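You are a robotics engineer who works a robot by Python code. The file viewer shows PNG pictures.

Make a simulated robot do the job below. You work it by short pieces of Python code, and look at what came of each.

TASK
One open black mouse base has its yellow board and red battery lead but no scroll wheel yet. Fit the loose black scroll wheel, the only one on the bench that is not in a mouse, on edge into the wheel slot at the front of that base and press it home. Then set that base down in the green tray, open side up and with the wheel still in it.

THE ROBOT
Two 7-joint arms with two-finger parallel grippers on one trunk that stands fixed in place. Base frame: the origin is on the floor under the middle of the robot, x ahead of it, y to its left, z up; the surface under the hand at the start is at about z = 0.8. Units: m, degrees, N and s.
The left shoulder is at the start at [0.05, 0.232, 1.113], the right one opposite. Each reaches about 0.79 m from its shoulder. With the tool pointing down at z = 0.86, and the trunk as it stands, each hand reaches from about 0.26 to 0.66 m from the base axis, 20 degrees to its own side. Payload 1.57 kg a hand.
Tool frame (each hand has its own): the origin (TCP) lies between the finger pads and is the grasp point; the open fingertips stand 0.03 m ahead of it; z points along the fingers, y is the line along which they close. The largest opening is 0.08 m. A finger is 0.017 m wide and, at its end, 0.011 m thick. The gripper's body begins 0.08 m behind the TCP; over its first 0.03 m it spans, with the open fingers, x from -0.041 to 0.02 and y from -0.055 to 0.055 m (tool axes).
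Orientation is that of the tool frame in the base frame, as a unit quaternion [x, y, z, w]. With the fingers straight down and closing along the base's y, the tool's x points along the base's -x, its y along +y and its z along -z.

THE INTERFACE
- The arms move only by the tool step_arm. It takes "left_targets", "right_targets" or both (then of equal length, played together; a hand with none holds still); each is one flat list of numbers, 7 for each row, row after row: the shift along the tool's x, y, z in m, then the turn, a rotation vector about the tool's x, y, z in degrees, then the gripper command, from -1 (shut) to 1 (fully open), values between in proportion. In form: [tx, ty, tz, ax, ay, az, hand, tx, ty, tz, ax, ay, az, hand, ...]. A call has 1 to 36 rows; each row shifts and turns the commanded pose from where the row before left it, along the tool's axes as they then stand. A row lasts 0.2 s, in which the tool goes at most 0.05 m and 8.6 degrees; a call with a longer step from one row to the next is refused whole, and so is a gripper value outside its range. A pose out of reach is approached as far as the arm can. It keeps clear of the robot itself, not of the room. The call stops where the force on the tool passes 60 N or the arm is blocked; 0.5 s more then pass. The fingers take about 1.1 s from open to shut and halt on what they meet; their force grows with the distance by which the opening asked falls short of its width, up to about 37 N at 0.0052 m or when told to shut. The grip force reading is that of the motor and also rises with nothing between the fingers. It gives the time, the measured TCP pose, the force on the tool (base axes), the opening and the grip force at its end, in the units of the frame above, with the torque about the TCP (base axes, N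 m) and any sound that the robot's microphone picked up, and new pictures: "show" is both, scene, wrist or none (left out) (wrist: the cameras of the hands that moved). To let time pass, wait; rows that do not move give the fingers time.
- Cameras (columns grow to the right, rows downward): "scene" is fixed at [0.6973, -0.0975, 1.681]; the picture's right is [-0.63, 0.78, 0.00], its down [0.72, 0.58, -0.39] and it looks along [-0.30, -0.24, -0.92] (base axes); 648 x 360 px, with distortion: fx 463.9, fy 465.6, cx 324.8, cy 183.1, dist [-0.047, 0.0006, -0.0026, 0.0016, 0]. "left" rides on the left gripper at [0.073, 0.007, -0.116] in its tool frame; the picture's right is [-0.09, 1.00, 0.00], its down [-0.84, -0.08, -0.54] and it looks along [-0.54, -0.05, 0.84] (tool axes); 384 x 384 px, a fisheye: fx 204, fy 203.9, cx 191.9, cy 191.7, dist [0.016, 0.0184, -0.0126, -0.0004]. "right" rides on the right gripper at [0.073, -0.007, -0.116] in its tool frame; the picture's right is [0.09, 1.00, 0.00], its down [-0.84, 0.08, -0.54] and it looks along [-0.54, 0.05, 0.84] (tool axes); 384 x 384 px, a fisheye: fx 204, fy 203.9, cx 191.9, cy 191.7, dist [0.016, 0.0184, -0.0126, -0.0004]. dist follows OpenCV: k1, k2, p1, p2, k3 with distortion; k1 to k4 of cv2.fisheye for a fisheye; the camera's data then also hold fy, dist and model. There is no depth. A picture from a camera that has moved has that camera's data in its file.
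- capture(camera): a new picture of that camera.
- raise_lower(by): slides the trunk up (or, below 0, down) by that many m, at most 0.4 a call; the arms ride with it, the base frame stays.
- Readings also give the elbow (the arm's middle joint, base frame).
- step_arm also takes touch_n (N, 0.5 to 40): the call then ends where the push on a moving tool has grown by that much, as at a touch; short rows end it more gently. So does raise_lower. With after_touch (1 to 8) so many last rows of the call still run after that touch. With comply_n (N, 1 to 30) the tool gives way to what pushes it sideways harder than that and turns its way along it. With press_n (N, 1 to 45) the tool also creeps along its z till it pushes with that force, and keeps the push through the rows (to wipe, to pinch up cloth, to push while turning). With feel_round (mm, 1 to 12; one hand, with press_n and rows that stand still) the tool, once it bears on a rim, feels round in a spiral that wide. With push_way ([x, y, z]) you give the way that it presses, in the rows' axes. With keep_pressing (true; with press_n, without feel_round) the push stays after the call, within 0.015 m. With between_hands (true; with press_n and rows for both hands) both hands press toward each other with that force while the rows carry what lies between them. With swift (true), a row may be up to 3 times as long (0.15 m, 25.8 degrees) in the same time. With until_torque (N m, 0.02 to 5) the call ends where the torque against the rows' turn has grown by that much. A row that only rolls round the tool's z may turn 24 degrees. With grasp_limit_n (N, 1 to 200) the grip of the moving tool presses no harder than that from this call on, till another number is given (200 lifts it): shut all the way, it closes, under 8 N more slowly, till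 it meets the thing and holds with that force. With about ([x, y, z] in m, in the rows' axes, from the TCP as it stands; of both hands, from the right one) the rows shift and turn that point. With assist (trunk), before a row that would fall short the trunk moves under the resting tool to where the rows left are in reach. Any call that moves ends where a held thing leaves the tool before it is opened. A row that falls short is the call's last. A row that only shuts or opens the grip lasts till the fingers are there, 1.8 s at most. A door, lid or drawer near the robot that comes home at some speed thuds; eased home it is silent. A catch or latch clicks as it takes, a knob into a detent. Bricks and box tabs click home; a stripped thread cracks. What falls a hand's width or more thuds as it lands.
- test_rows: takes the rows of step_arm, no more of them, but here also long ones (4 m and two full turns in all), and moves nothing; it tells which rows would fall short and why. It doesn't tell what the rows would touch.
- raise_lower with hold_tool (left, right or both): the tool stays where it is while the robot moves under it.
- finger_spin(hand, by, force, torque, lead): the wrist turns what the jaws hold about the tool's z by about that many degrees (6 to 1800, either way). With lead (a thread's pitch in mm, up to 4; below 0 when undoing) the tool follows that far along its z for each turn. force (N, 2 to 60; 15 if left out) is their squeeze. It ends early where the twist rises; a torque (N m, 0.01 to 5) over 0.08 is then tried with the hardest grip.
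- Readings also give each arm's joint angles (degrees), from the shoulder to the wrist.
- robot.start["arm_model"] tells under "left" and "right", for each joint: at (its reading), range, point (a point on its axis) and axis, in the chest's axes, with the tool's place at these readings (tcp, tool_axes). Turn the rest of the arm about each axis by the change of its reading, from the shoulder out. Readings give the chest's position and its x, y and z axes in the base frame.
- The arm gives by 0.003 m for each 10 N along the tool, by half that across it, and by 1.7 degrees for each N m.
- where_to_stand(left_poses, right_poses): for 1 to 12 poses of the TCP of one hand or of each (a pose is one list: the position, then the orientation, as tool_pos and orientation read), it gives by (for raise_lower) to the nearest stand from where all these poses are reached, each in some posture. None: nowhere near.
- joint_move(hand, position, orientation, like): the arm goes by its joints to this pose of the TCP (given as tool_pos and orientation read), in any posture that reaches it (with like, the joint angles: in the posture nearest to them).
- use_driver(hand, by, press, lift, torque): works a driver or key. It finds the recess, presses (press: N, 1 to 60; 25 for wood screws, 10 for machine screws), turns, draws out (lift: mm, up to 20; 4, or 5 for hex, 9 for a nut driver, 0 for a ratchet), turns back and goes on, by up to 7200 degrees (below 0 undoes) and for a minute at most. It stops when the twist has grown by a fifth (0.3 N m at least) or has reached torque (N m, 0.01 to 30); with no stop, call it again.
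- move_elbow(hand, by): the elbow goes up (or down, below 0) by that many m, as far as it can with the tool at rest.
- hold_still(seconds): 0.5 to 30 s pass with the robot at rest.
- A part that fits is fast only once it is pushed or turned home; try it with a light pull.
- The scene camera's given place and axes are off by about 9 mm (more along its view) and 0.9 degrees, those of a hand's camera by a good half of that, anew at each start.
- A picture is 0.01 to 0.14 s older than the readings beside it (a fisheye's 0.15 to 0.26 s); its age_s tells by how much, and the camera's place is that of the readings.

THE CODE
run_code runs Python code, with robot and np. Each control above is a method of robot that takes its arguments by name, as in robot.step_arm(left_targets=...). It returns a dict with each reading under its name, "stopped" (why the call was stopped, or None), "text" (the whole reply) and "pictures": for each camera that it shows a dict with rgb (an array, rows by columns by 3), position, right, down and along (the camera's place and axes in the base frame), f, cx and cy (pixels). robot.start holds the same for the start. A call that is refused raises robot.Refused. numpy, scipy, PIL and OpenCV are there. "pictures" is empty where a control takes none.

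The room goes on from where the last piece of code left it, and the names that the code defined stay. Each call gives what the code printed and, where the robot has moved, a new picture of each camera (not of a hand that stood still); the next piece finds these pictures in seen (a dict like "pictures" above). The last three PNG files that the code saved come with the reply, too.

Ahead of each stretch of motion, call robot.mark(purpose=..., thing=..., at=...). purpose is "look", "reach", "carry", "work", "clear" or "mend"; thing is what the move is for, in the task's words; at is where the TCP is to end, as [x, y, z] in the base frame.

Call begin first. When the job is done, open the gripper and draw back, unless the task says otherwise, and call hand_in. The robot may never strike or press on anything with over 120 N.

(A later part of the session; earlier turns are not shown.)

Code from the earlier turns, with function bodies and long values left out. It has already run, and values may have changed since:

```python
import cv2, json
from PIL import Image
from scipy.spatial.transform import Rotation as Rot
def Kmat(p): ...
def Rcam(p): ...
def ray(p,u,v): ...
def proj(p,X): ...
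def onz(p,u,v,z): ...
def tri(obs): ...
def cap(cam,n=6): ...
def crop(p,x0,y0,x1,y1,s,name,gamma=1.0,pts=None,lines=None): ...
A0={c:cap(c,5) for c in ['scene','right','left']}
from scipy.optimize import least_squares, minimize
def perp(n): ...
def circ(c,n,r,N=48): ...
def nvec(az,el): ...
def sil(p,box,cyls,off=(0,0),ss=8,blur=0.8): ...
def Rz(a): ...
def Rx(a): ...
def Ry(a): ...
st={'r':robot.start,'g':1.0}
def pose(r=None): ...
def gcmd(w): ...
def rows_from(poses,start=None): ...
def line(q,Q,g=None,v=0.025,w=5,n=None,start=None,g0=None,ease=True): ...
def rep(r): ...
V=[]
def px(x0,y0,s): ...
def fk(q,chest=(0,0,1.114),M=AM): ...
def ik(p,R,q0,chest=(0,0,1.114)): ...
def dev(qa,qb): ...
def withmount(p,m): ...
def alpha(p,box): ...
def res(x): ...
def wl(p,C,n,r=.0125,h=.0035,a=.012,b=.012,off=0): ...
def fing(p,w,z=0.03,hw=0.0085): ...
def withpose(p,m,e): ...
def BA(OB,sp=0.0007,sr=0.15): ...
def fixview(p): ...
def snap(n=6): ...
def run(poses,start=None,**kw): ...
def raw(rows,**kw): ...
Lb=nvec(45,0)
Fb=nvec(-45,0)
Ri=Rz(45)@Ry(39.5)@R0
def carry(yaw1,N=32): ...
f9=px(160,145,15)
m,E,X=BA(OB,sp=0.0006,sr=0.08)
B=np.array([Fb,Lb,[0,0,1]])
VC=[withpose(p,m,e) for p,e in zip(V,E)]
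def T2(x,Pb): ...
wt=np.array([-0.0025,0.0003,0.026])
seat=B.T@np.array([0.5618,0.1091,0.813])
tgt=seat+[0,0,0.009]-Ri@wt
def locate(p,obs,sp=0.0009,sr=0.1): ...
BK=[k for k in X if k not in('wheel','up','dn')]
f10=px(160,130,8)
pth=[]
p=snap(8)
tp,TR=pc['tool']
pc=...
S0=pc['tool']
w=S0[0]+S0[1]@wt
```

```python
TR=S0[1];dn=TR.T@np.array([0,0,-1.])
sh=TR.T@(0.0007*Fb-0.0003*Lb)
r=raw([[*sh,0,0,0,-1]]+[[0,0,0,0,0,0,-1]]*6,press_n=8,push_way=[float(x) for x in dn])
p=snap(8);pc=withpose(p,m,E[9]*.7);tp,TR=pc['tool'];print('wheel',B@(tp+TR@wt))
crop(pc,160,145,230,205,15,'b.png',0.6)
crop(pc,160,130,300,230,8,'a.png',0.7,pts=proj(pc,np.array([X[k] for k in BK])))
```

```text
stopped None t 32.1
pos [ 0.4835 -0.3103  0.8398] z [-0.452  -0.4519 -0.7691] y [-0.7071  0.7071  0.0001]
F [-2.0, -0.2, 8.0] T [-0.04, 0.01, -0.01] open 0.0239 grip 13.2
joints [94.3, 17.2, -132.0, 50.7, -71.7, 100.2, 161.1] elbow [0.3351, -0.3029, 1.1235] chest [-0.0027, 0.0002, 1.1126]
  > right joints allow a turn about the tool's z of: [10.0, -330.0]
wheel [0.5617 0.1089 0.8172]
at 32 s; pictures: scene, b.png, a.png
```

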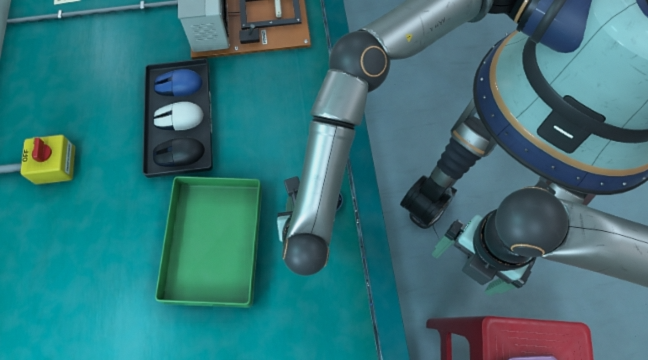

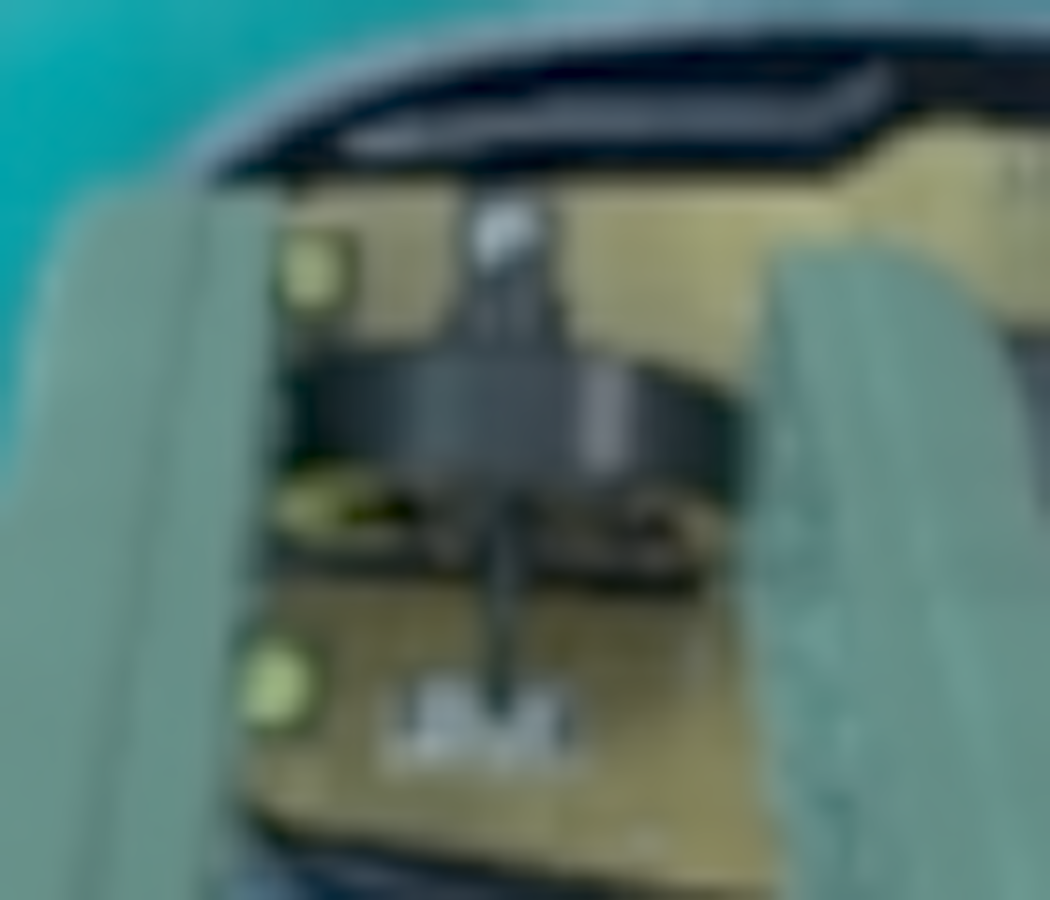

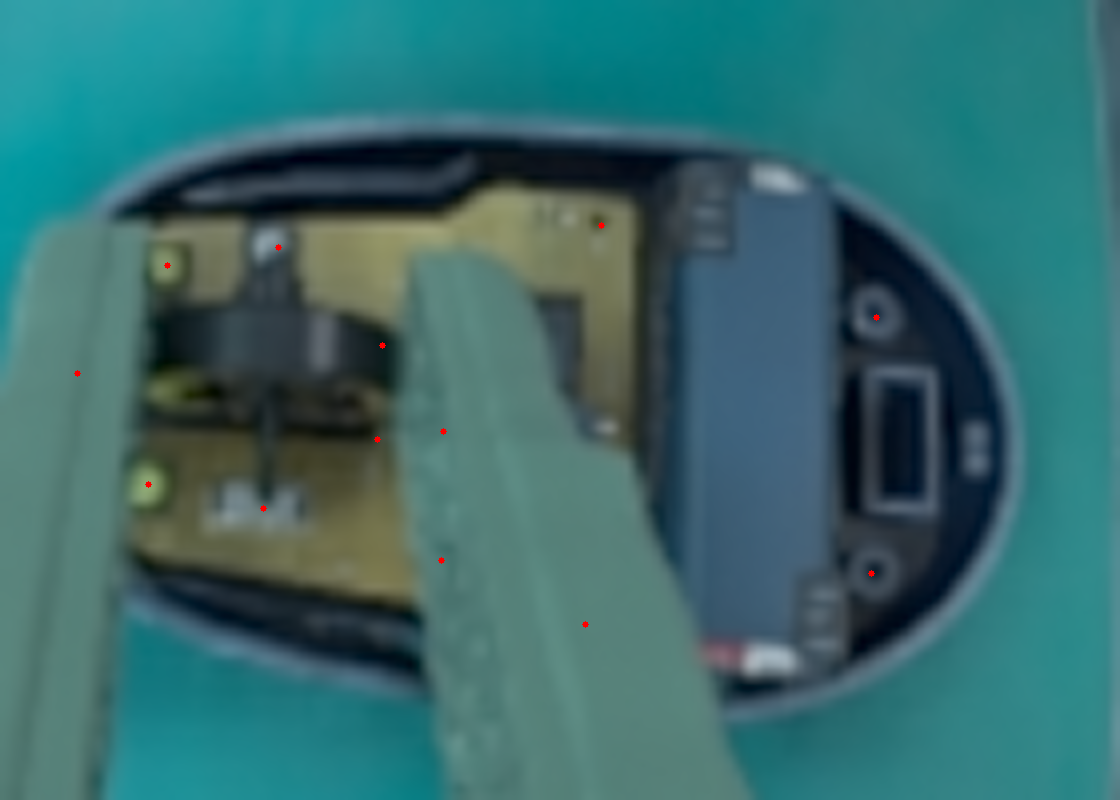

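```python
r=robot.hold_still(seconds=0.5);st['r']=r;rep(r)
def ortho(p,o,u,v,ur,vr,s=20000,gamma=0.55):
    U,W_=np.meshgrid(np.arange(ur[0],ur[1],1/s),np.arange(vr[1],vr[0],-1/s))
    P=o+U[...,None]*u+W_[...,None]*v;q=proj(p,P.reshape(-1,3)).reshape(*U.shape,2).astype(np.float32)
    a=cv2.remap(p['f32'],q[...,0],q[...,1],cv2.INTER_CUBIC);return (255*(np.clip(a,0,255)/255)**gamma).astype(np.uint8)
ez=np.array([0,0,1.])
def grid(a,ur,vr,s=20000,step=0.005):
    a=a.copy()
    for x in np.arange(-.05,.05,step):
        for y in np.arange(-.05,.05,step): cv2.circle(a,(int((x-ur[0])*s),int((vr[1]-y)*s)),2 if abs(x)+abs(y)>1e-6 else 4,(255,0,0),-1)
    return a
ims=[grid(ortho(VC[i],B.T@[0.5618,Lz,0.813],Fb,ez,(-.009,.009),(-.012,.008)),(-.009,.009),(-.012,.008)) for i,Lz in [(1,.122),(0,.122),(5,.1255)]]
ims2=[grid(ortho(VC[i],B.T@[0.5618,Lz,0.813],Fb,ez,(-.009,.009),(-.012,.008)),(-.009,.009),(-.012,.008)) for i,Lz in [(3,.1025),(4,.1025),(5,.1025)]]
Image.fromarray(np.vstack([np.hstack(ims),np.hstack(ims2)])).save('a.png')
p=snap(8)
crop(p,175,155,215,200,22,'b.png',0.5)
```

```text
stopped None t 32.7
pos [ 0.4836 -0.3103  0.8398] z [-0.4512 -0.4535 -0.7686] y [-0.7076  0.7066 -0.0016]
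F [-1.8, 0.6, 7.2] T [-0.02, 0.05, 0.01] open 0.0239 grip 13.9
joints [94.3, 17.2, -132.0, 50.7, -71.7, 100.2, 161.1] elbow [0.3351, -0.3029, 1.1235] chest [-0.0026, 0.0002, 1.1126]
at 33 s; pictures: scene, a.png, b.png
```

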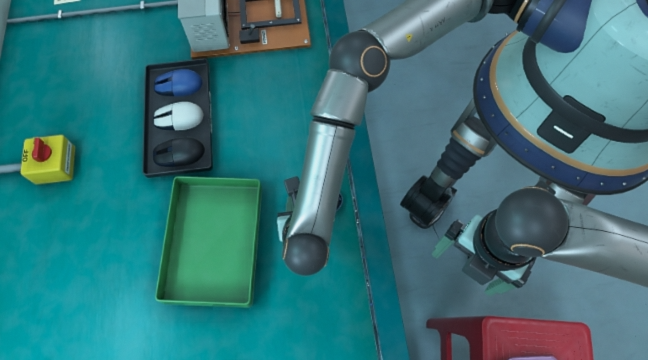

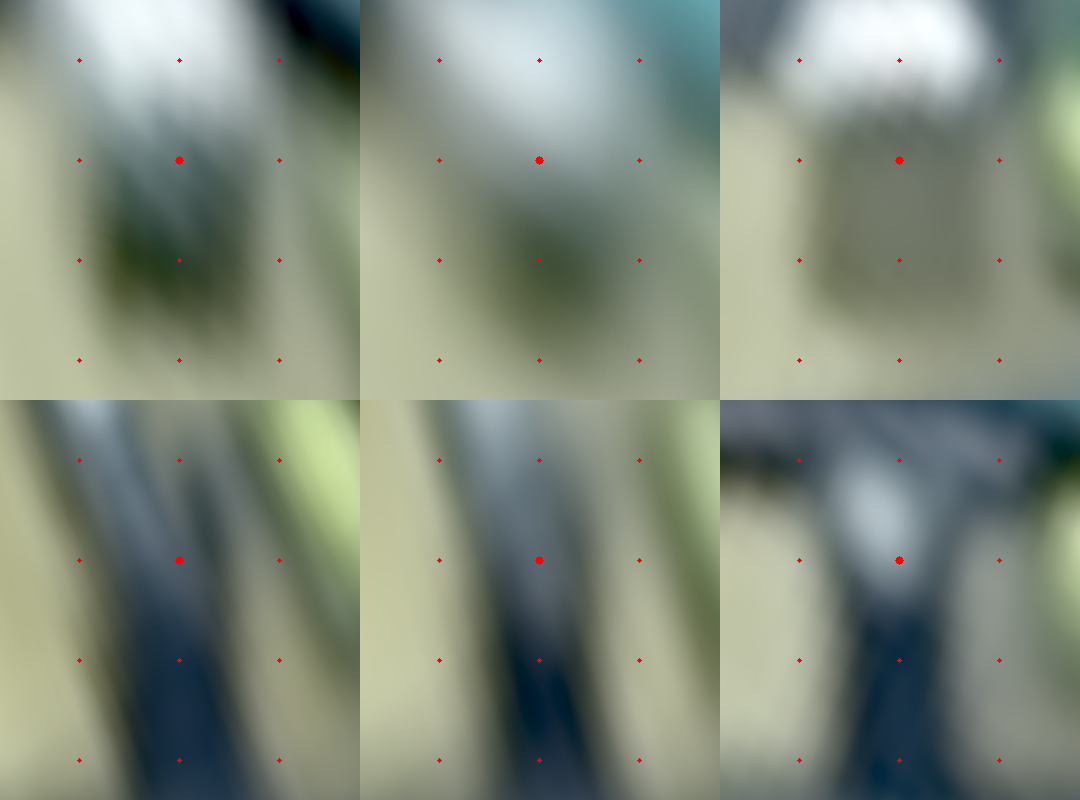

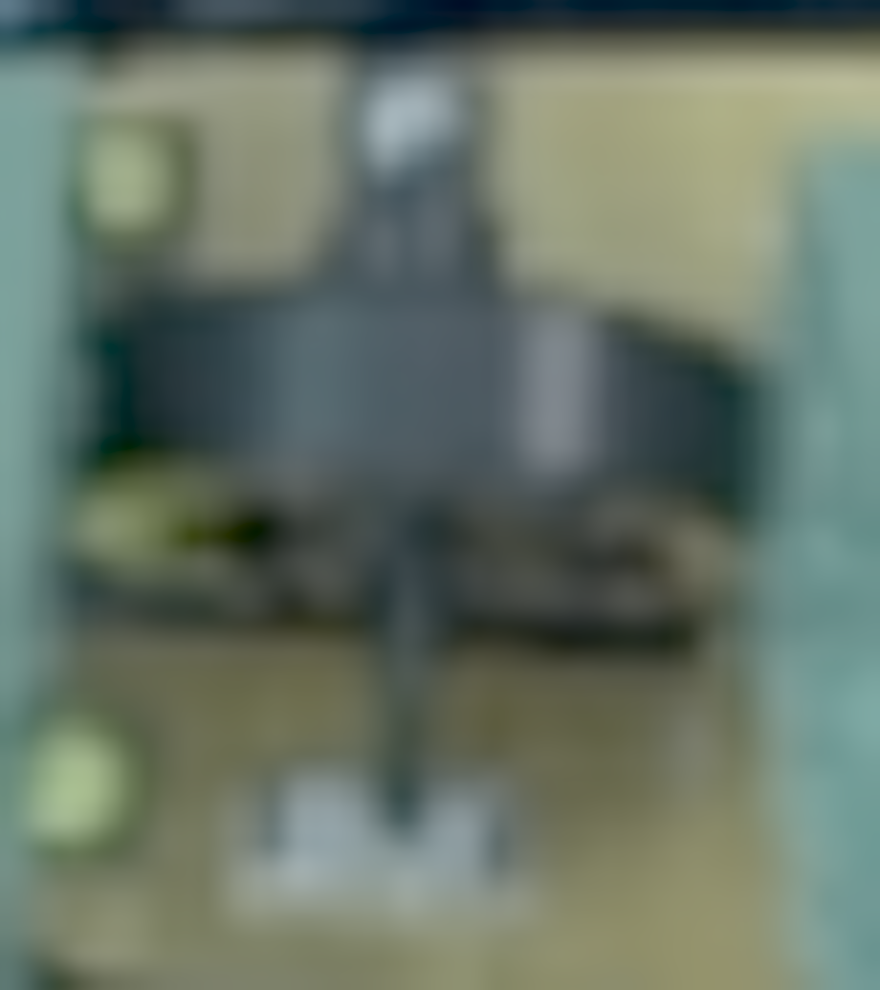

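```python
def rel(steps,g=-1,piv=None,**kw):
    # steps: (dF,dL,dz in mm, lean deg[, g]) about the wheel centre
    piv=wt if piv is None else piv
    S=pose();w=S[0]+S[1]@piv;R=S[1];P=[]
    for s_ in steps:
        w=w+B.T@np.array(s_[:3])/1e3;R=Rot.from_rotvec(-Fb*np.radians(s_[3])).as_matrix()@R;P.append((w-R@piv,R,s_[4] if len(s_)>4 else g))
    return run(P,start=S,**kw)
from scipy.ndimage import map_coordinates
def track(p,ref,keys=('swL','swR','hole','bR','bL','mid'),e0=None,half=0.003):
    # photometric refinement of the tool pose against a located reference view
    e0=E[9]*.7 if e0 is None else e0;obs={}
    p0=withpose(p,m,e0)
    for k in keys:
        s=5000;T=ortho(ref,X[k],Fb,Lb,(-half,half),(-half,half),s,1).astype(np.float32);h2=half+0.0036
        I=ortho(p0,X[k],Fb,Lb,(-h2,h2),(-h2,h2),s,1).astype(np.float32)
        c=cv2.matchTemplate(I,T,cv2.TM_CCOEFF_NORMED);_,mx,_,(a,b)=cv2.minMaxLoc(c)
        if mx>0.7: obs[k]=proj(p0,X[k]+Fb*(a/s-0.0036)-Lb*(b/s-0.0036))[0]
    print(list(obs));return locate(p,obs,sp=0.002)
REF=locate(V[11],dict(swL=f9(279,684),swR=f9(311,272),enc=f9(483,724),hole=f10(595,222),bR=f10(873,314),bL=f10(869,571),mid=f9(503,230),slotL=f9(697,597)),sp=0.002)
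def look():
    p=snap(8);pc=track(p,REF);tp,TR=pc['tool'];print('wheel',B@(tp+TR@wt),'lean',np.degrees(np.arccos(-TR[2,2])))
    crop(p,175,155,215,200,22,'b.png',0.55);return pc
pc=track(V[13],REF);print('before',B@(pc['tool'][0]+pc['tool'][1]@wt))
r=rel([(0,0,2.2,0),(0.15,-1.15,0,1.5),(0.15,-1.15,0,1.5)])
pc=look()
```

```text
e [ 0.0018  0.0003 -0.001 ] res [-0.6 -0.3 -0.4 -0.2  0.2  0.1  0.3  0.1 -0.1  0.2 -0.3  0.   0.7  0.3
  0.1 -0.1]
['swL', 'swR', 'hole', 'bR', 'bL', 'mid']
e [ 0.0009  0.0009 -0.0007] res [ 0.   0.  -0.  -0.1 -0.   0.1  0.1  0.1 -0.1 -0.   0.  -0.1]
before [0.5613 0.109  0.8166]
stopped None t 33.5
pos [ 0.4831 -0.3098  0.8394] z [-0.4739 -0.4751 -0.7414] y [-0.7073  0.7069 -0.0009]
F [1.3, 0.8, 4.1] T [0.02, -0.04, 0.02] open 0.0239 grip 13.5
joints [93.0, 15.3, -132.7, 47.5, -71.9, 102.3, 159.9] elbow [0.3421, -0.2959, 1.1155] chest [0.0001, 0.0007, 1.1132]
  > right joints allow a turn about the tool's z of: [10.0, -330.0]
['swL', 'swR', 'hole', 'bR', 'bL', 'mid']
e [ 0.0015  0.0008 -0.0014] res [-0.1  0.2 -0.  -0.1 -0.   0.1 -0.2 -0.1  0.2 -0.2  0.1  0.1]
wheel [0.5613 0.109  0.8168] lean 42.19920904903971
at 34 s; pictures: scene, b.png
```

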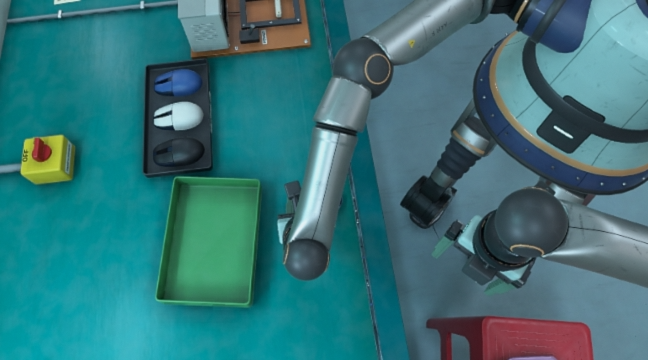

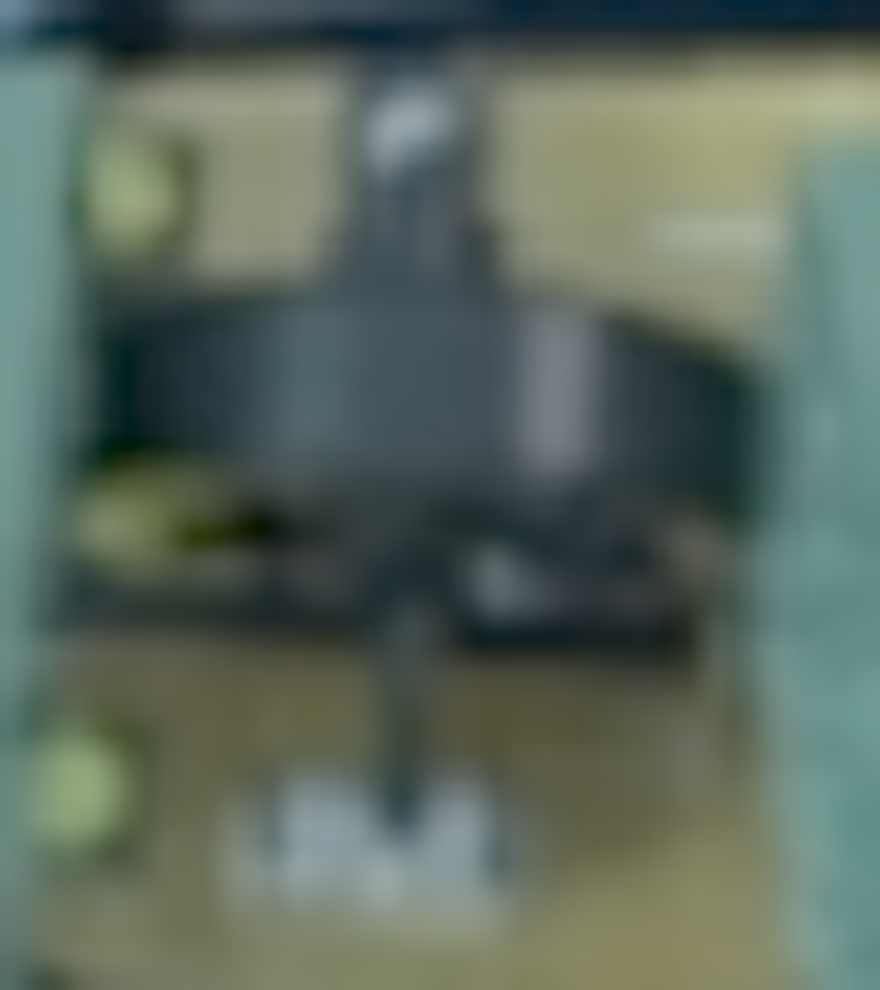

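```python
r=rel([(0,0,1.0,0),(0,0,1.0,0)])
pc=look()
def shift(a,b,box):
    x0,y0,x1,y1=box;A=cv2.cvtColor(a['f32'],cv2.COLOR_RGB2GRAY);Bm=cv2.cvtColor(b['f32'],cv2.COLOR_RGB2GRAY)
    Wm=np.array([[1,0,x0],[0,1,y0]],np.float32);_,Wm=cv2.findTransformECC(A[y0:y1,x0:x1],Bm,Wm,cv2.MOTION_TRANSLATION,(3,100,1e-6),None,1);return Wm[:,2]-[x0,y0]
sc=cap('scene',5);print('base rear shift in scene px',shift(A0['scene'],sc,(339,190,348,210)))
```

```text
stopped None t 34.2
pos [ 0.482  -0.3115  0.8399] z [-0.4769 -0.4764 -0.7386] y [-0.7074  0.7068  0.0008]
F [-0.2, 0.6, 0.3] T [0.0, -0.01, 0.0] open 0.0239 grip 13.3
joints [93.2, 15.6, -132.7, 48.1, -71.9, 102.3, 160.0] elbow [0.3376, -0.2975, 1.1154] chest [0.0002, 0.0003, 1.1131]
  > right joints allow a turn about the tool's z of: [10.0, -330.0]
['swL', 'swR', 'hole', 'bR', 'bL', 'mid']
e [ 0.0026  0.0023 -0.0017] res [-0.2 -0.  -0.2  0.2 -0.1  0.1 -0.1 -0.   0.3 -0.3  0.2  0.2]
wheel [0.5613 0.1086 0.8166] lean 42.391454552145206
base rear shift in scene px [ 4.2899 -0.2437]
at 34 s; pictures: scene, b.png
```

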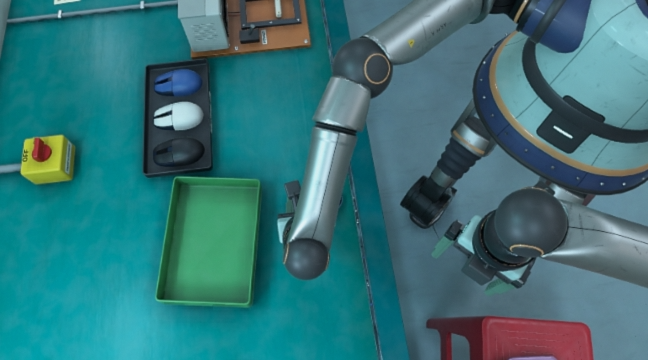

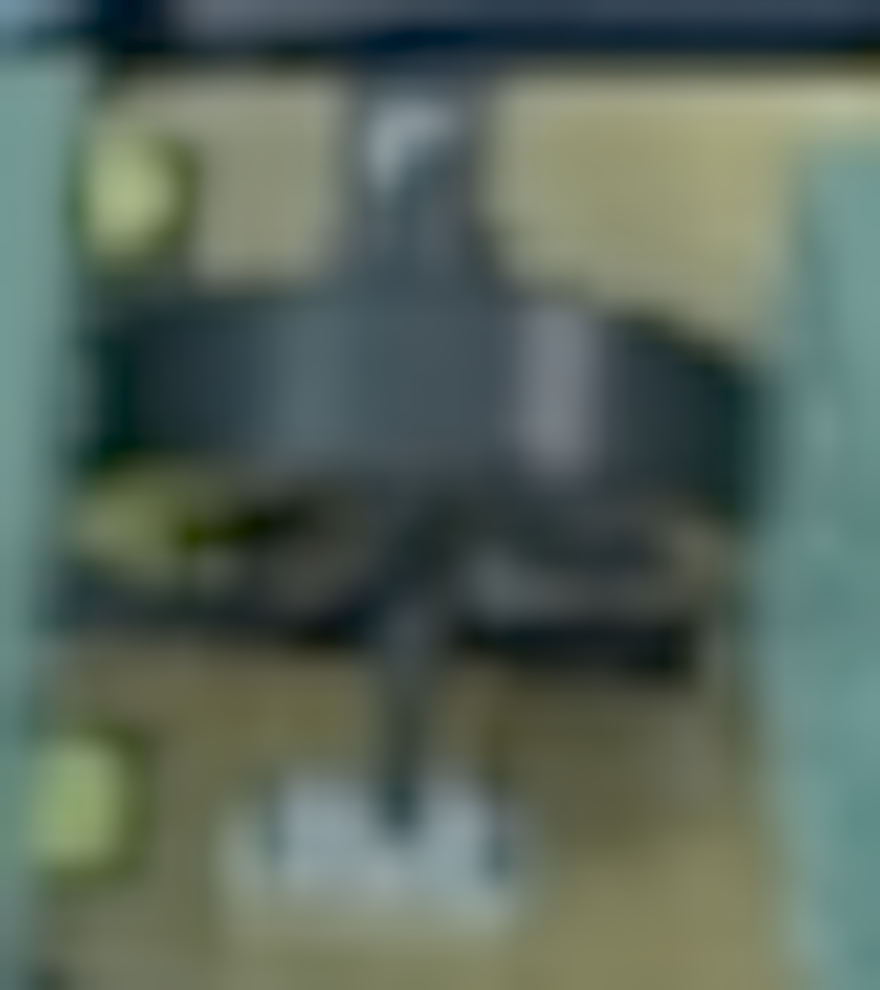

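```python
def bgfit(p,ref):
    # pose of p from the static bench (seam, tray foot), relative to ref
    A=cv2.cvtColor(ref['rgb'],cv2.COLOR_RGB2GRAY);Bm=cv2.cvtColor(p['rgb'],cv2.COLOR_RGB2GRAY)
    out=[]
    for (u,v,z) in [(103,106,.84),(299,187,.80),(299,215,.80),(299,238,.80),(294,150,.8),(47,85,.81),(269,169,.806),(268,201,.806),(234,157,.804),(178,190,.809),(180,163,.809)]:
        Xk=onz(ref,u,v,z);s=4000;half=0.008 if u not in(178,180,234) else 0.003;h2=half+0.006;p0=withpose(p,m,np.r_[0.0015,0.0006,-0.001,0,0,0])
        T=ortho(ref,Xk,Fb,Lb,(-half,half),(-half,half),s,1).astype(np.float32);I=ortho(p0,Xk,Fb,Lb,(-h2,h2),(-h2,h2),s,1).astype(np.float32)
        _,mx,_,(a,b)=cv2.minMaxLoc(cv2.matchTemplate(I,T,cv2.TM_CCOEFF_NORMED));out.append([u,v,mx,(a/s-.006)*1e3,-(b/s-.006)*1e3])
    print(np.array(out).round(2).T)
for i in (10,13,14,15): print(i);bgfit(V[i],REF)
crop(V[11],80,80,320,250,4,'a.png',0.7);crop(V[15],80,80,320,250,4,'b.png',0.7)
```

```text
10
[[103.   299.   299.   299.   294.    47.   269.   268.   234.   178.
  180.  ]
 [106.   187.   215.   238.   150.    85.   169.   201.   157.   190.
  163.  ]
 [  0.99   0.98   0.98   0.92   0.98   1.     0.96   0.97   0.97   0.84
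    0.74]
 [ -0.5    1.25   1.25   1.25   1.5   -0.75   0.75   1.     0.5    0.25
    1.  ]
 [  1.25   0.75   0.75   0.25   0.25   1.25   1.     0.5    0.75   0.5
    2.  ]]
13
[[103.   299.   299.   299.   294.    47.   269.   268.   234.   178.
  180.  ]
 [106.   187.   215.   238.   150.    85.   169.   201.   157.   190.
  163.  ]
 [  1.     0.97   0.98   0.95   0.97   1.     0.98   0.97   0.95   0.97
    0.99]
 [  0.     0.5    0.5    0.5    0.75   0.25   1.     0.5    0.75   0.75
    0.75]
 [  0.5   -0.5   -0.25  -0.5   -0.     0.5    0.25  -0.     0.25   0.25
    0.25]]
14
[[103.   299.   299.   299.   294.    47.   269.   268.   234.   178.
  180.  ]
 [106.   187.   215.   238.   150.    85.   169.   201.   157.   190.
  163.  ]
 [  0.99   0.98   0.94   0.95   0.99   0.99   0.98   0.94   0.96   0.98
    0.97]
 [  0.    -0.5   -0.25   0.25  -0.75   1.5   -0.25   0.    -0.25   0.
    0.  ]
 [  0.75  -0.     0.25  -0.25  -0.75  -0.5   -0.25  -0.25  -0.5   -0.25
   -0.25]]
15
[[103.   299.   299.   299.   294.    47.   269.   268.   234.   178.
  180.  ]
 [106.   187.   215.   238.   150.    85.   169.   201.   157.   190.
  163.  ]
 [  0.99   0.93   0.94   0.91   0.97   0.99   0.97   0.94   0.97   0.95
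    0.95]
 [  0.    -0.5   -0.25  -0.25   0.     0.     0.     0.25   0.     0.25
    0.25]
 [ -1.    -1.25  -1.    -1.25  -1.75  -0.75  -2.25  -2.    -2.25  -2.25
   -2.5 ]]
at 34 s; pictures: a.png, b.png
```

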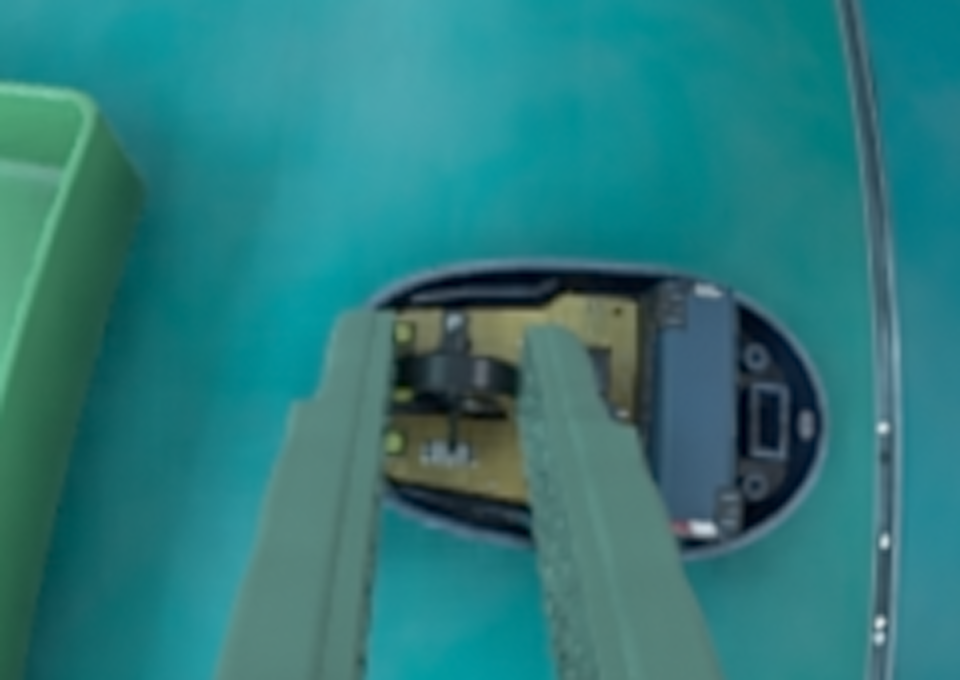

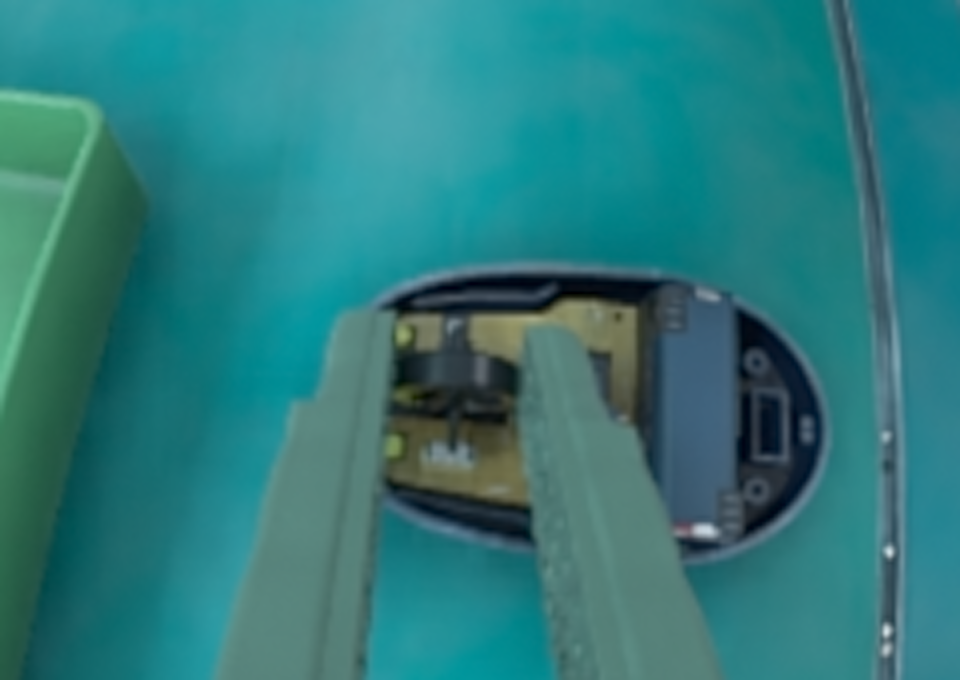

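```python
r=rel([(0,0,1.6,0),(0.2,-1.0,0,0),(0.2,-1.0,0,0)])
pc=look()
bgfit(V[-1],REF)
```

```text
stopped None t 35.1
pos [ 0.4806 -0.3131  0.8388] z [-0.4749 -0.4763 -0.74  ] y [-0.7088  0.7054  0.0008]
F [0.2, -0.4, 0.3] T [0.02, -0.02, -0.03] open 0.0239 grip 13.5
joints [93.4, 15.9, -132.7, 48.5, -71.9, 102.4, 160.0] elbow [0.3361, -0.2985, 1.116] chest [0.0002, 0.0003, 1.1132]
  > right joints allow a turn about the tool's z of: [10.0, -330.0]
['swL', 'swR', 'hole', 'bR']
e [ 0.0031  0.0031 -0.001 ] res [ 0.1  0.3  0.1  0.2 -0.3 -0.1  0.1 -0.4]
wheel [0.5615 0.1076 0.8173] lean 42.321035123090354
[[103.   299.   299.   299.   294.    47.   269.   268.   234.   178.
  180.  ]
 [106.   187.   215.   238.   150.    85.   169.   201.   157.   190.
  163.  ]
 [  0.99   0.96   0.95   0.84   0.96   1.     0.97   0.9    0.95   0.96
    0.93]
 [ -0.25   0.5    0.5    0.75   1.    -0.75   0.75   1.     0.25   0.5
    0.5 ]
 [ -0.    -1.    -1.    -1.25  -2.75   0.75  -2.25  -2.75  -2.75  -3.5
   -3.25]]
at 35 s; pictures: scene, b.png
```

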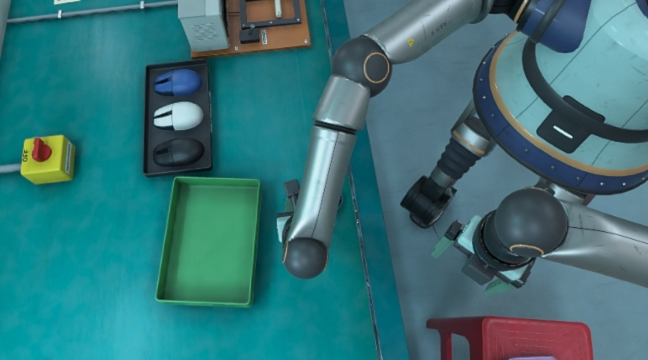

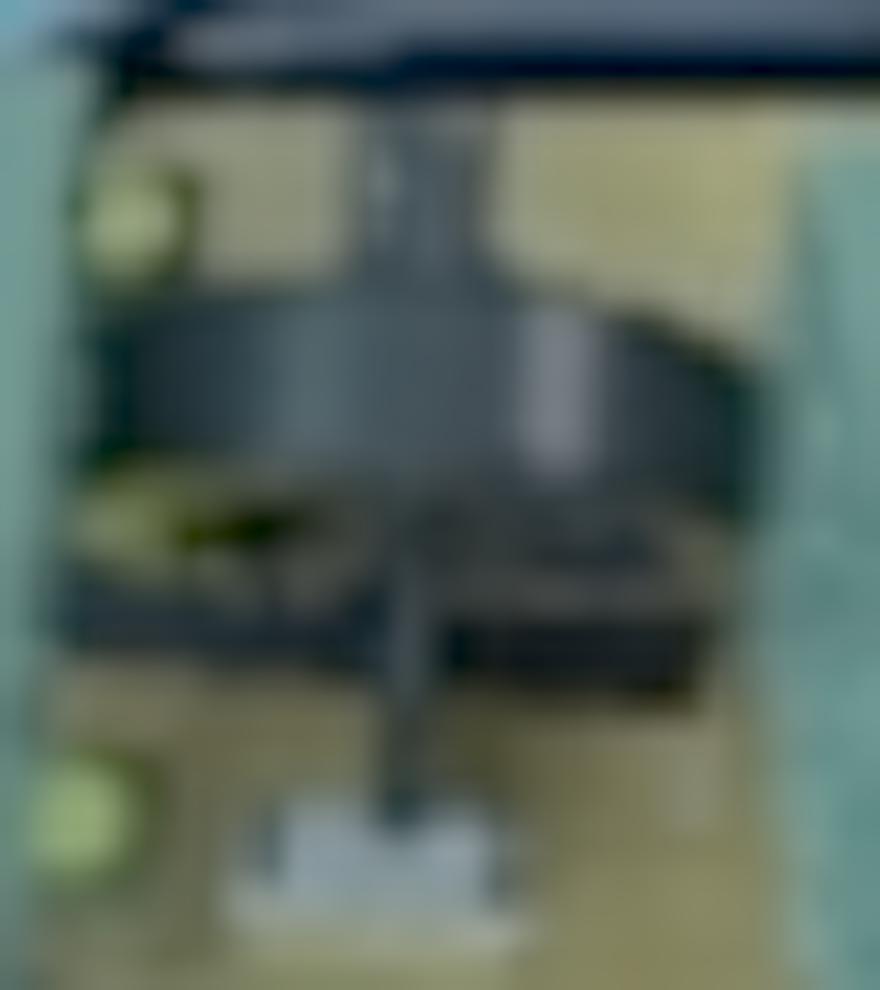

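```python
def locate(p,obs,sp=0.003,sr=0.1,syaw=2.0):
    f=lambda e:np.r_[e[:2]/sp,(e[2]+0.0008)/0.0007,e[3:5]/np.radians(sr),e[5]/np.radians(syaw),np.concatenate([(proj(withpose(p,m,e),X[k])[0]-uv)/0.2 for k,uv in obs.items()])]
    s=least_squares(f,np.zeros(6),x_scale=1e-3);print('e',s.x[:3],'yaw',np.degrees(s.x[5]).round(2),'res',(s.fun[6:]*.2).round(1));st['e']=s.x;return withpose(p,m,s.x)
def look():
    p=snap(8);pc=track(p,REF,e0=st.get('e'));tp,TR=pc['tool'];print('wheel',B@(tp+TR@wt),'lean',np.degrees(np.arccos(-TR[2,2])).round(1),'yaw',np.degrees(np.arctan2(-TR[0,1],TR[1,1])).round(1))
    crop(p,175,155,215,200,22,'b.png',0.55);return pc
pc=track(V[-1],REF,e0=np.r_[.003,.003,-.001,0,0,0]);print(B@(pc['tool'][0]+pc['tool'][1]@wt))
r=rel([(0.6,0.4,0,0),(0,0,0,0)]+[(0,0,-0.7,0)]*8,touch_n=2.5)
pc=look()
```

```text
['swL', 'swR', 'hole', 'bR']
e [ 0.0032  0.0034 -0.0005] yaw 0.57 res [-0.1  0.1  0.2 -0.  -0.1  0.   0.1 -0. ]
[0.5615 0.108  0.8177]
stopped stopped in row 6 (right hand): the force on the tool changed by as much as was asked; the commanded pose now lies on the row's line, as far along as the tool got t 36.7
pos [ 0.481  -0.3127  0.8386] z [-0.4749 -0.4763 -0.74  ] y [-0.7088  0.7054  0.0008]
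F [0.0, -1.1, -0.1] T [0.0, -0.01, 0.02] open 0.0239 grip 13.7
joints [93.2, 15.9, -132.7, 48.3, -72.0, 102.3, 160.0] elbow [0.3373, -0.2955, 1.116] chest [0.0002, 0.0003, 1.1132]
  > right joints allow a turn about the tool's z of: [10.0, -330.0]
  > stopped in row 6 (right hand): the force on the tool changed by as much as was asked; the commanded pose now lies on the row's line, as far along as the tool got
['swL', 'swR', 'hole', 'bR', 'bL']
e [ 0.0032  0.0015 -0.0001] yaw 0.57 res [-0.4  0.3  0.5 -0.3 -0.2 -0.1 -0.1 -0.1  0.1  0.1]
wheel [0.5622 0.107  0.8166] lean 42.3 yaw 45.7
at 37 s; pictures: scene, b.png
```

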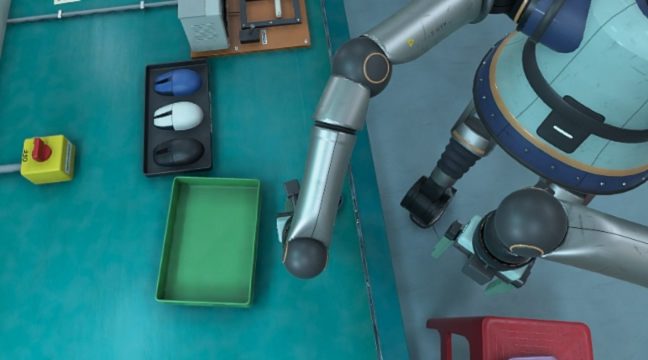

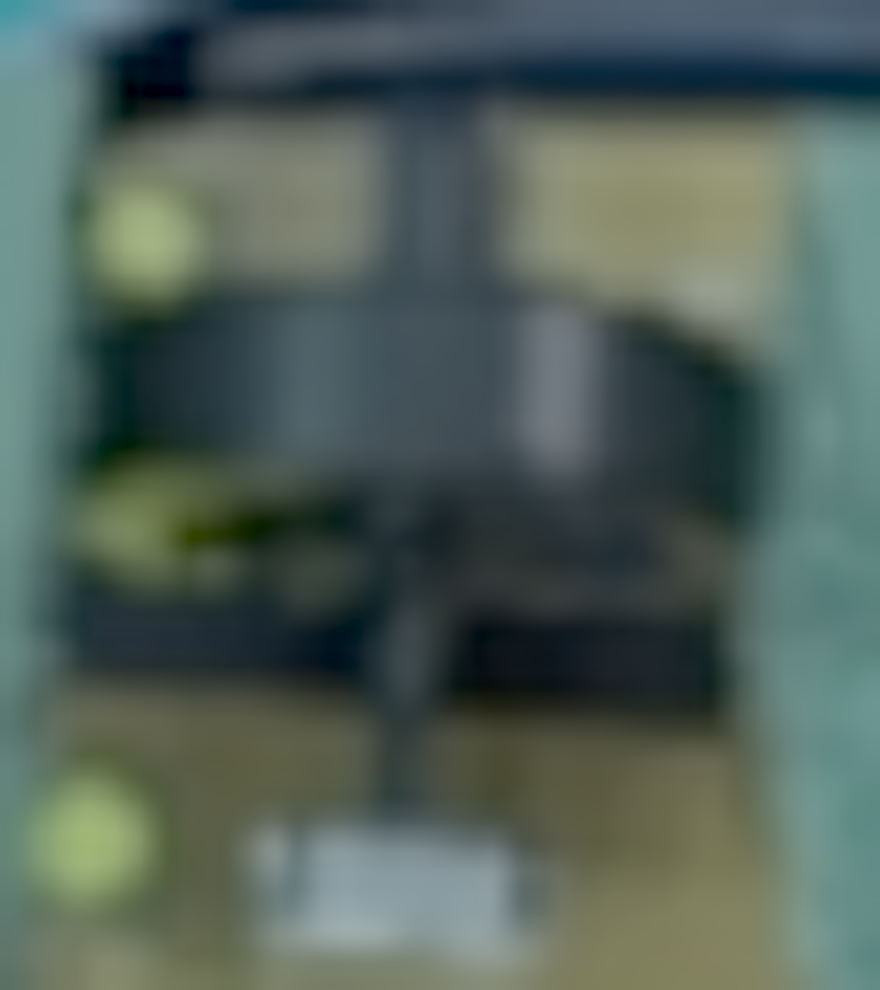

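```python
r=rel([(0,-0.3,-0.5,0)]+[(0,-0.1,-0.5,0)]*4+[(0,0,0,0)]*3)
pc=look()
def cop(r):
    F=B@np.array(r['right_contact_force']);T=B@np.array(r['right_wrist_torque']);w=B@(pose(r)[1]@wt);Tw=T-np.cross(w,F)
    print('F(FLz)',F.round(1),'cop rel wheel mm F,L',round(-Tw[1]/F[2]*1e3,1),round(Tw[0]/F[2]*1e3,1))
cop(r)
```

```text
stopped None t 38.4
pos [ 0.4818 -0.3145  0.8391] z [-0.4744 -0.4812 -0.7372] y [-0.7088  0.7054 -0.0043]
F [0.9, -0.7, 4.8] T [-0.06, -0.05, 0.07] open 0.0239 grip 13.4
joints [93.2, 15.9, -132.8, 48.4, -72.2, 102.2, 160.2] elbow [0.3394, -0.3006, 1.1131] chest [-0.0001, 0.0004, 1.1132]
  > right joints allow a turn about the tool's z of: [10.0, -330.0]
['swL', 'swR', 'hole', 'bR']
e [ 0.0024  0.0034 -0.0013] yaw 0.95 res [-0.2  0.2  0.3 -0.2  0.   0.1 -0.2 -0.1]
wheel [0.5626 0.1064 0.816 ] lean 42.5 yaw 46.0
F(FLz) [1.1 0.1 4.8] cop rel wheel mm F,L 11.5 13.6
at 38 s; pictures: scene, b.png
```

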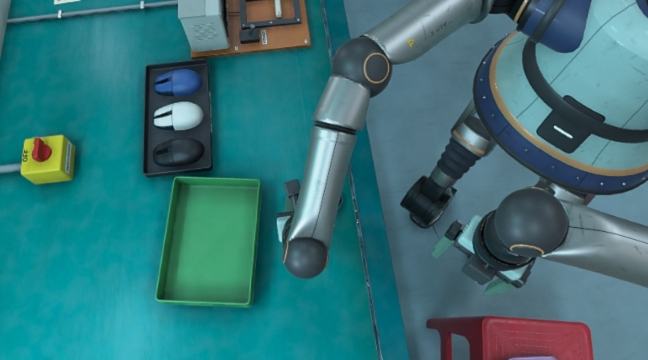

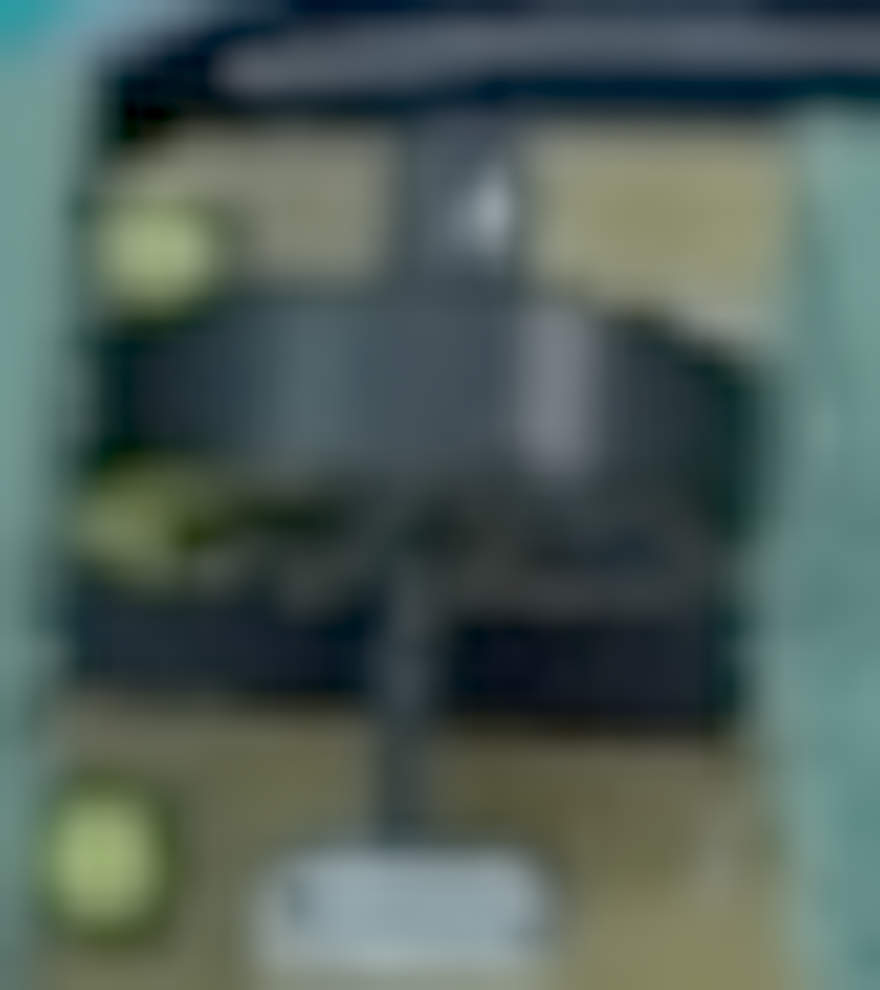

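```python
print(robot.capture(camera='left').keys())
def avgload(n=4):
    rs=[st['r']]+[robot.hold_still(seconds=0.5) for i in range(n)]
    q=dict(rs[-1]);q['right_contact_force']=np.mean([a['right_contact_force'] for a in rs],0);q['right_wrist_torque']=np.mean([a['right_wrist_torque'] for a in rs],0)
    print([a['right_wrist_torque'] for a in rs]);cop(q);st['r']=rs[-1]
avgload(3)
pl=cap('left',6);q=proj(pl,seat)[0].astype(int);print(q)
crop(pl,q[0]-25,q[1]-35,q[0]+25,q[1]+20,18,'a.png',0.55)
pc=look()
```

```text
dict_keys(['stopped', 'text', 'taken', 'pictures'])
[[-0.06, -0.05, 0.07], [-0.06, -0.02, 0.01], [-0.06, -0.05, 0.02], [-0.06, 0.0, 0.01]]
F(FLz) [0.8 0.3 4.5] cop rel wheel mm F,L 10.4 9.6
[ 42 153]
['swL', 'hole', 'bR']
e [ 0.0028  0.0031 -0.0012] yaw 1.25 res [ 0.1  0.1 -0.  -0.1 -0.1  0.1]
wheel [0.5629 0.1065 0.8161] lean 42.5 yaw 46.3
at 40 s; pictures: scene, a.png, b.png
```

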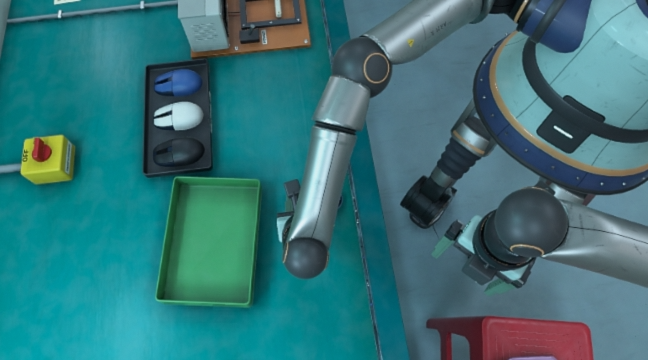

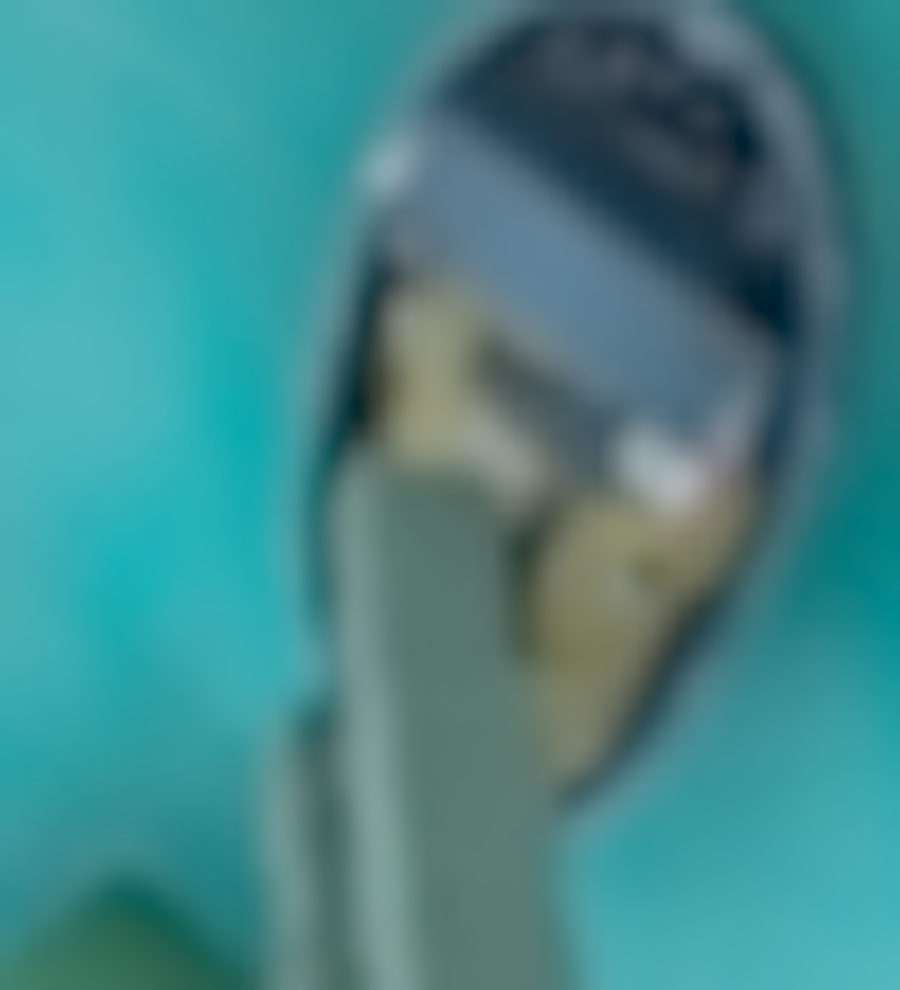

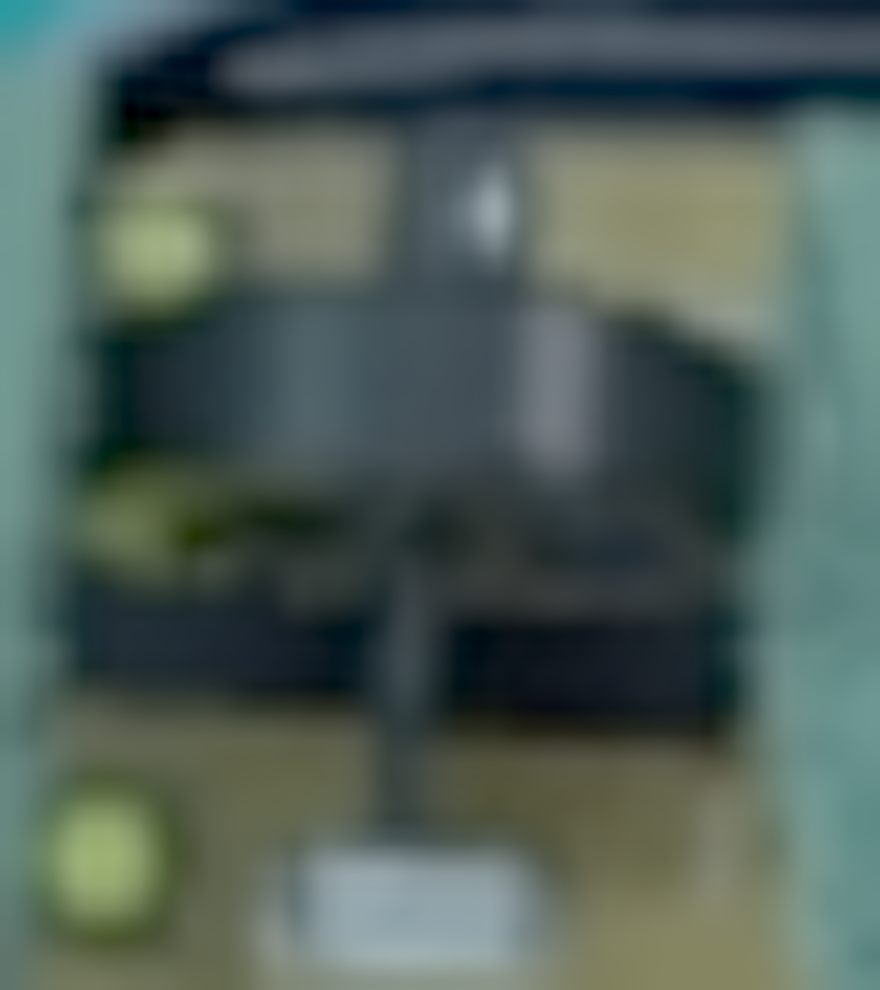

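```python
r=rel([(-0.2,0,1.3,0),(-0.2,0,1.2,0),(0,0,0,0),(0,0,0,0)]);cop(r)
pc=look()
```

```text
stopped None t 40.8
pos [ 0.4808 -0.3135  0.84  ] z [-0.4749 -0.4763 -0.74  ] y [-0.7088  0.7054  0.0008]
F [-0.5, 0.0, 0.0] T [0.01, 0.01, -0.01] open 0.0239 grip 13.3
joints [93.5, 16.1, -132.7, 48.9, -72.0, 102.3, 160.2] elbow [0.3385, -0.299, 1.1167] chest [0.0002, 0.0003, 1.1131]
  > right joints allow a turn about the tool's z of: [10.0, -330.0]
code36:6: RuntimeWarning: divide by zero encountered in scalar divide
  print('F(FLz)',F.round(1),'cop rel wheel mm F,L',round(-Tw[1]/F[2]*1e3,1),round(Tw[0]/F[2]*1e3,1))
F(FLz) [-0.4 -0.4  0. ] cop rel wheel mm F,L -inf inf
['swL', 'swR', 'hole', 'bR', 'bL']
e [ 0.0024  0.0024 -0.0008] yaw 0.98 res [-0.4 -0.3  0.4  0.4 -0.   0.1  0.1 -0.3  0.   0.1]
wheel [0.5618 0.1063 0.8175] lean 42.3 yaw 46.1
at 41 s; pictures: scene, b.png
```

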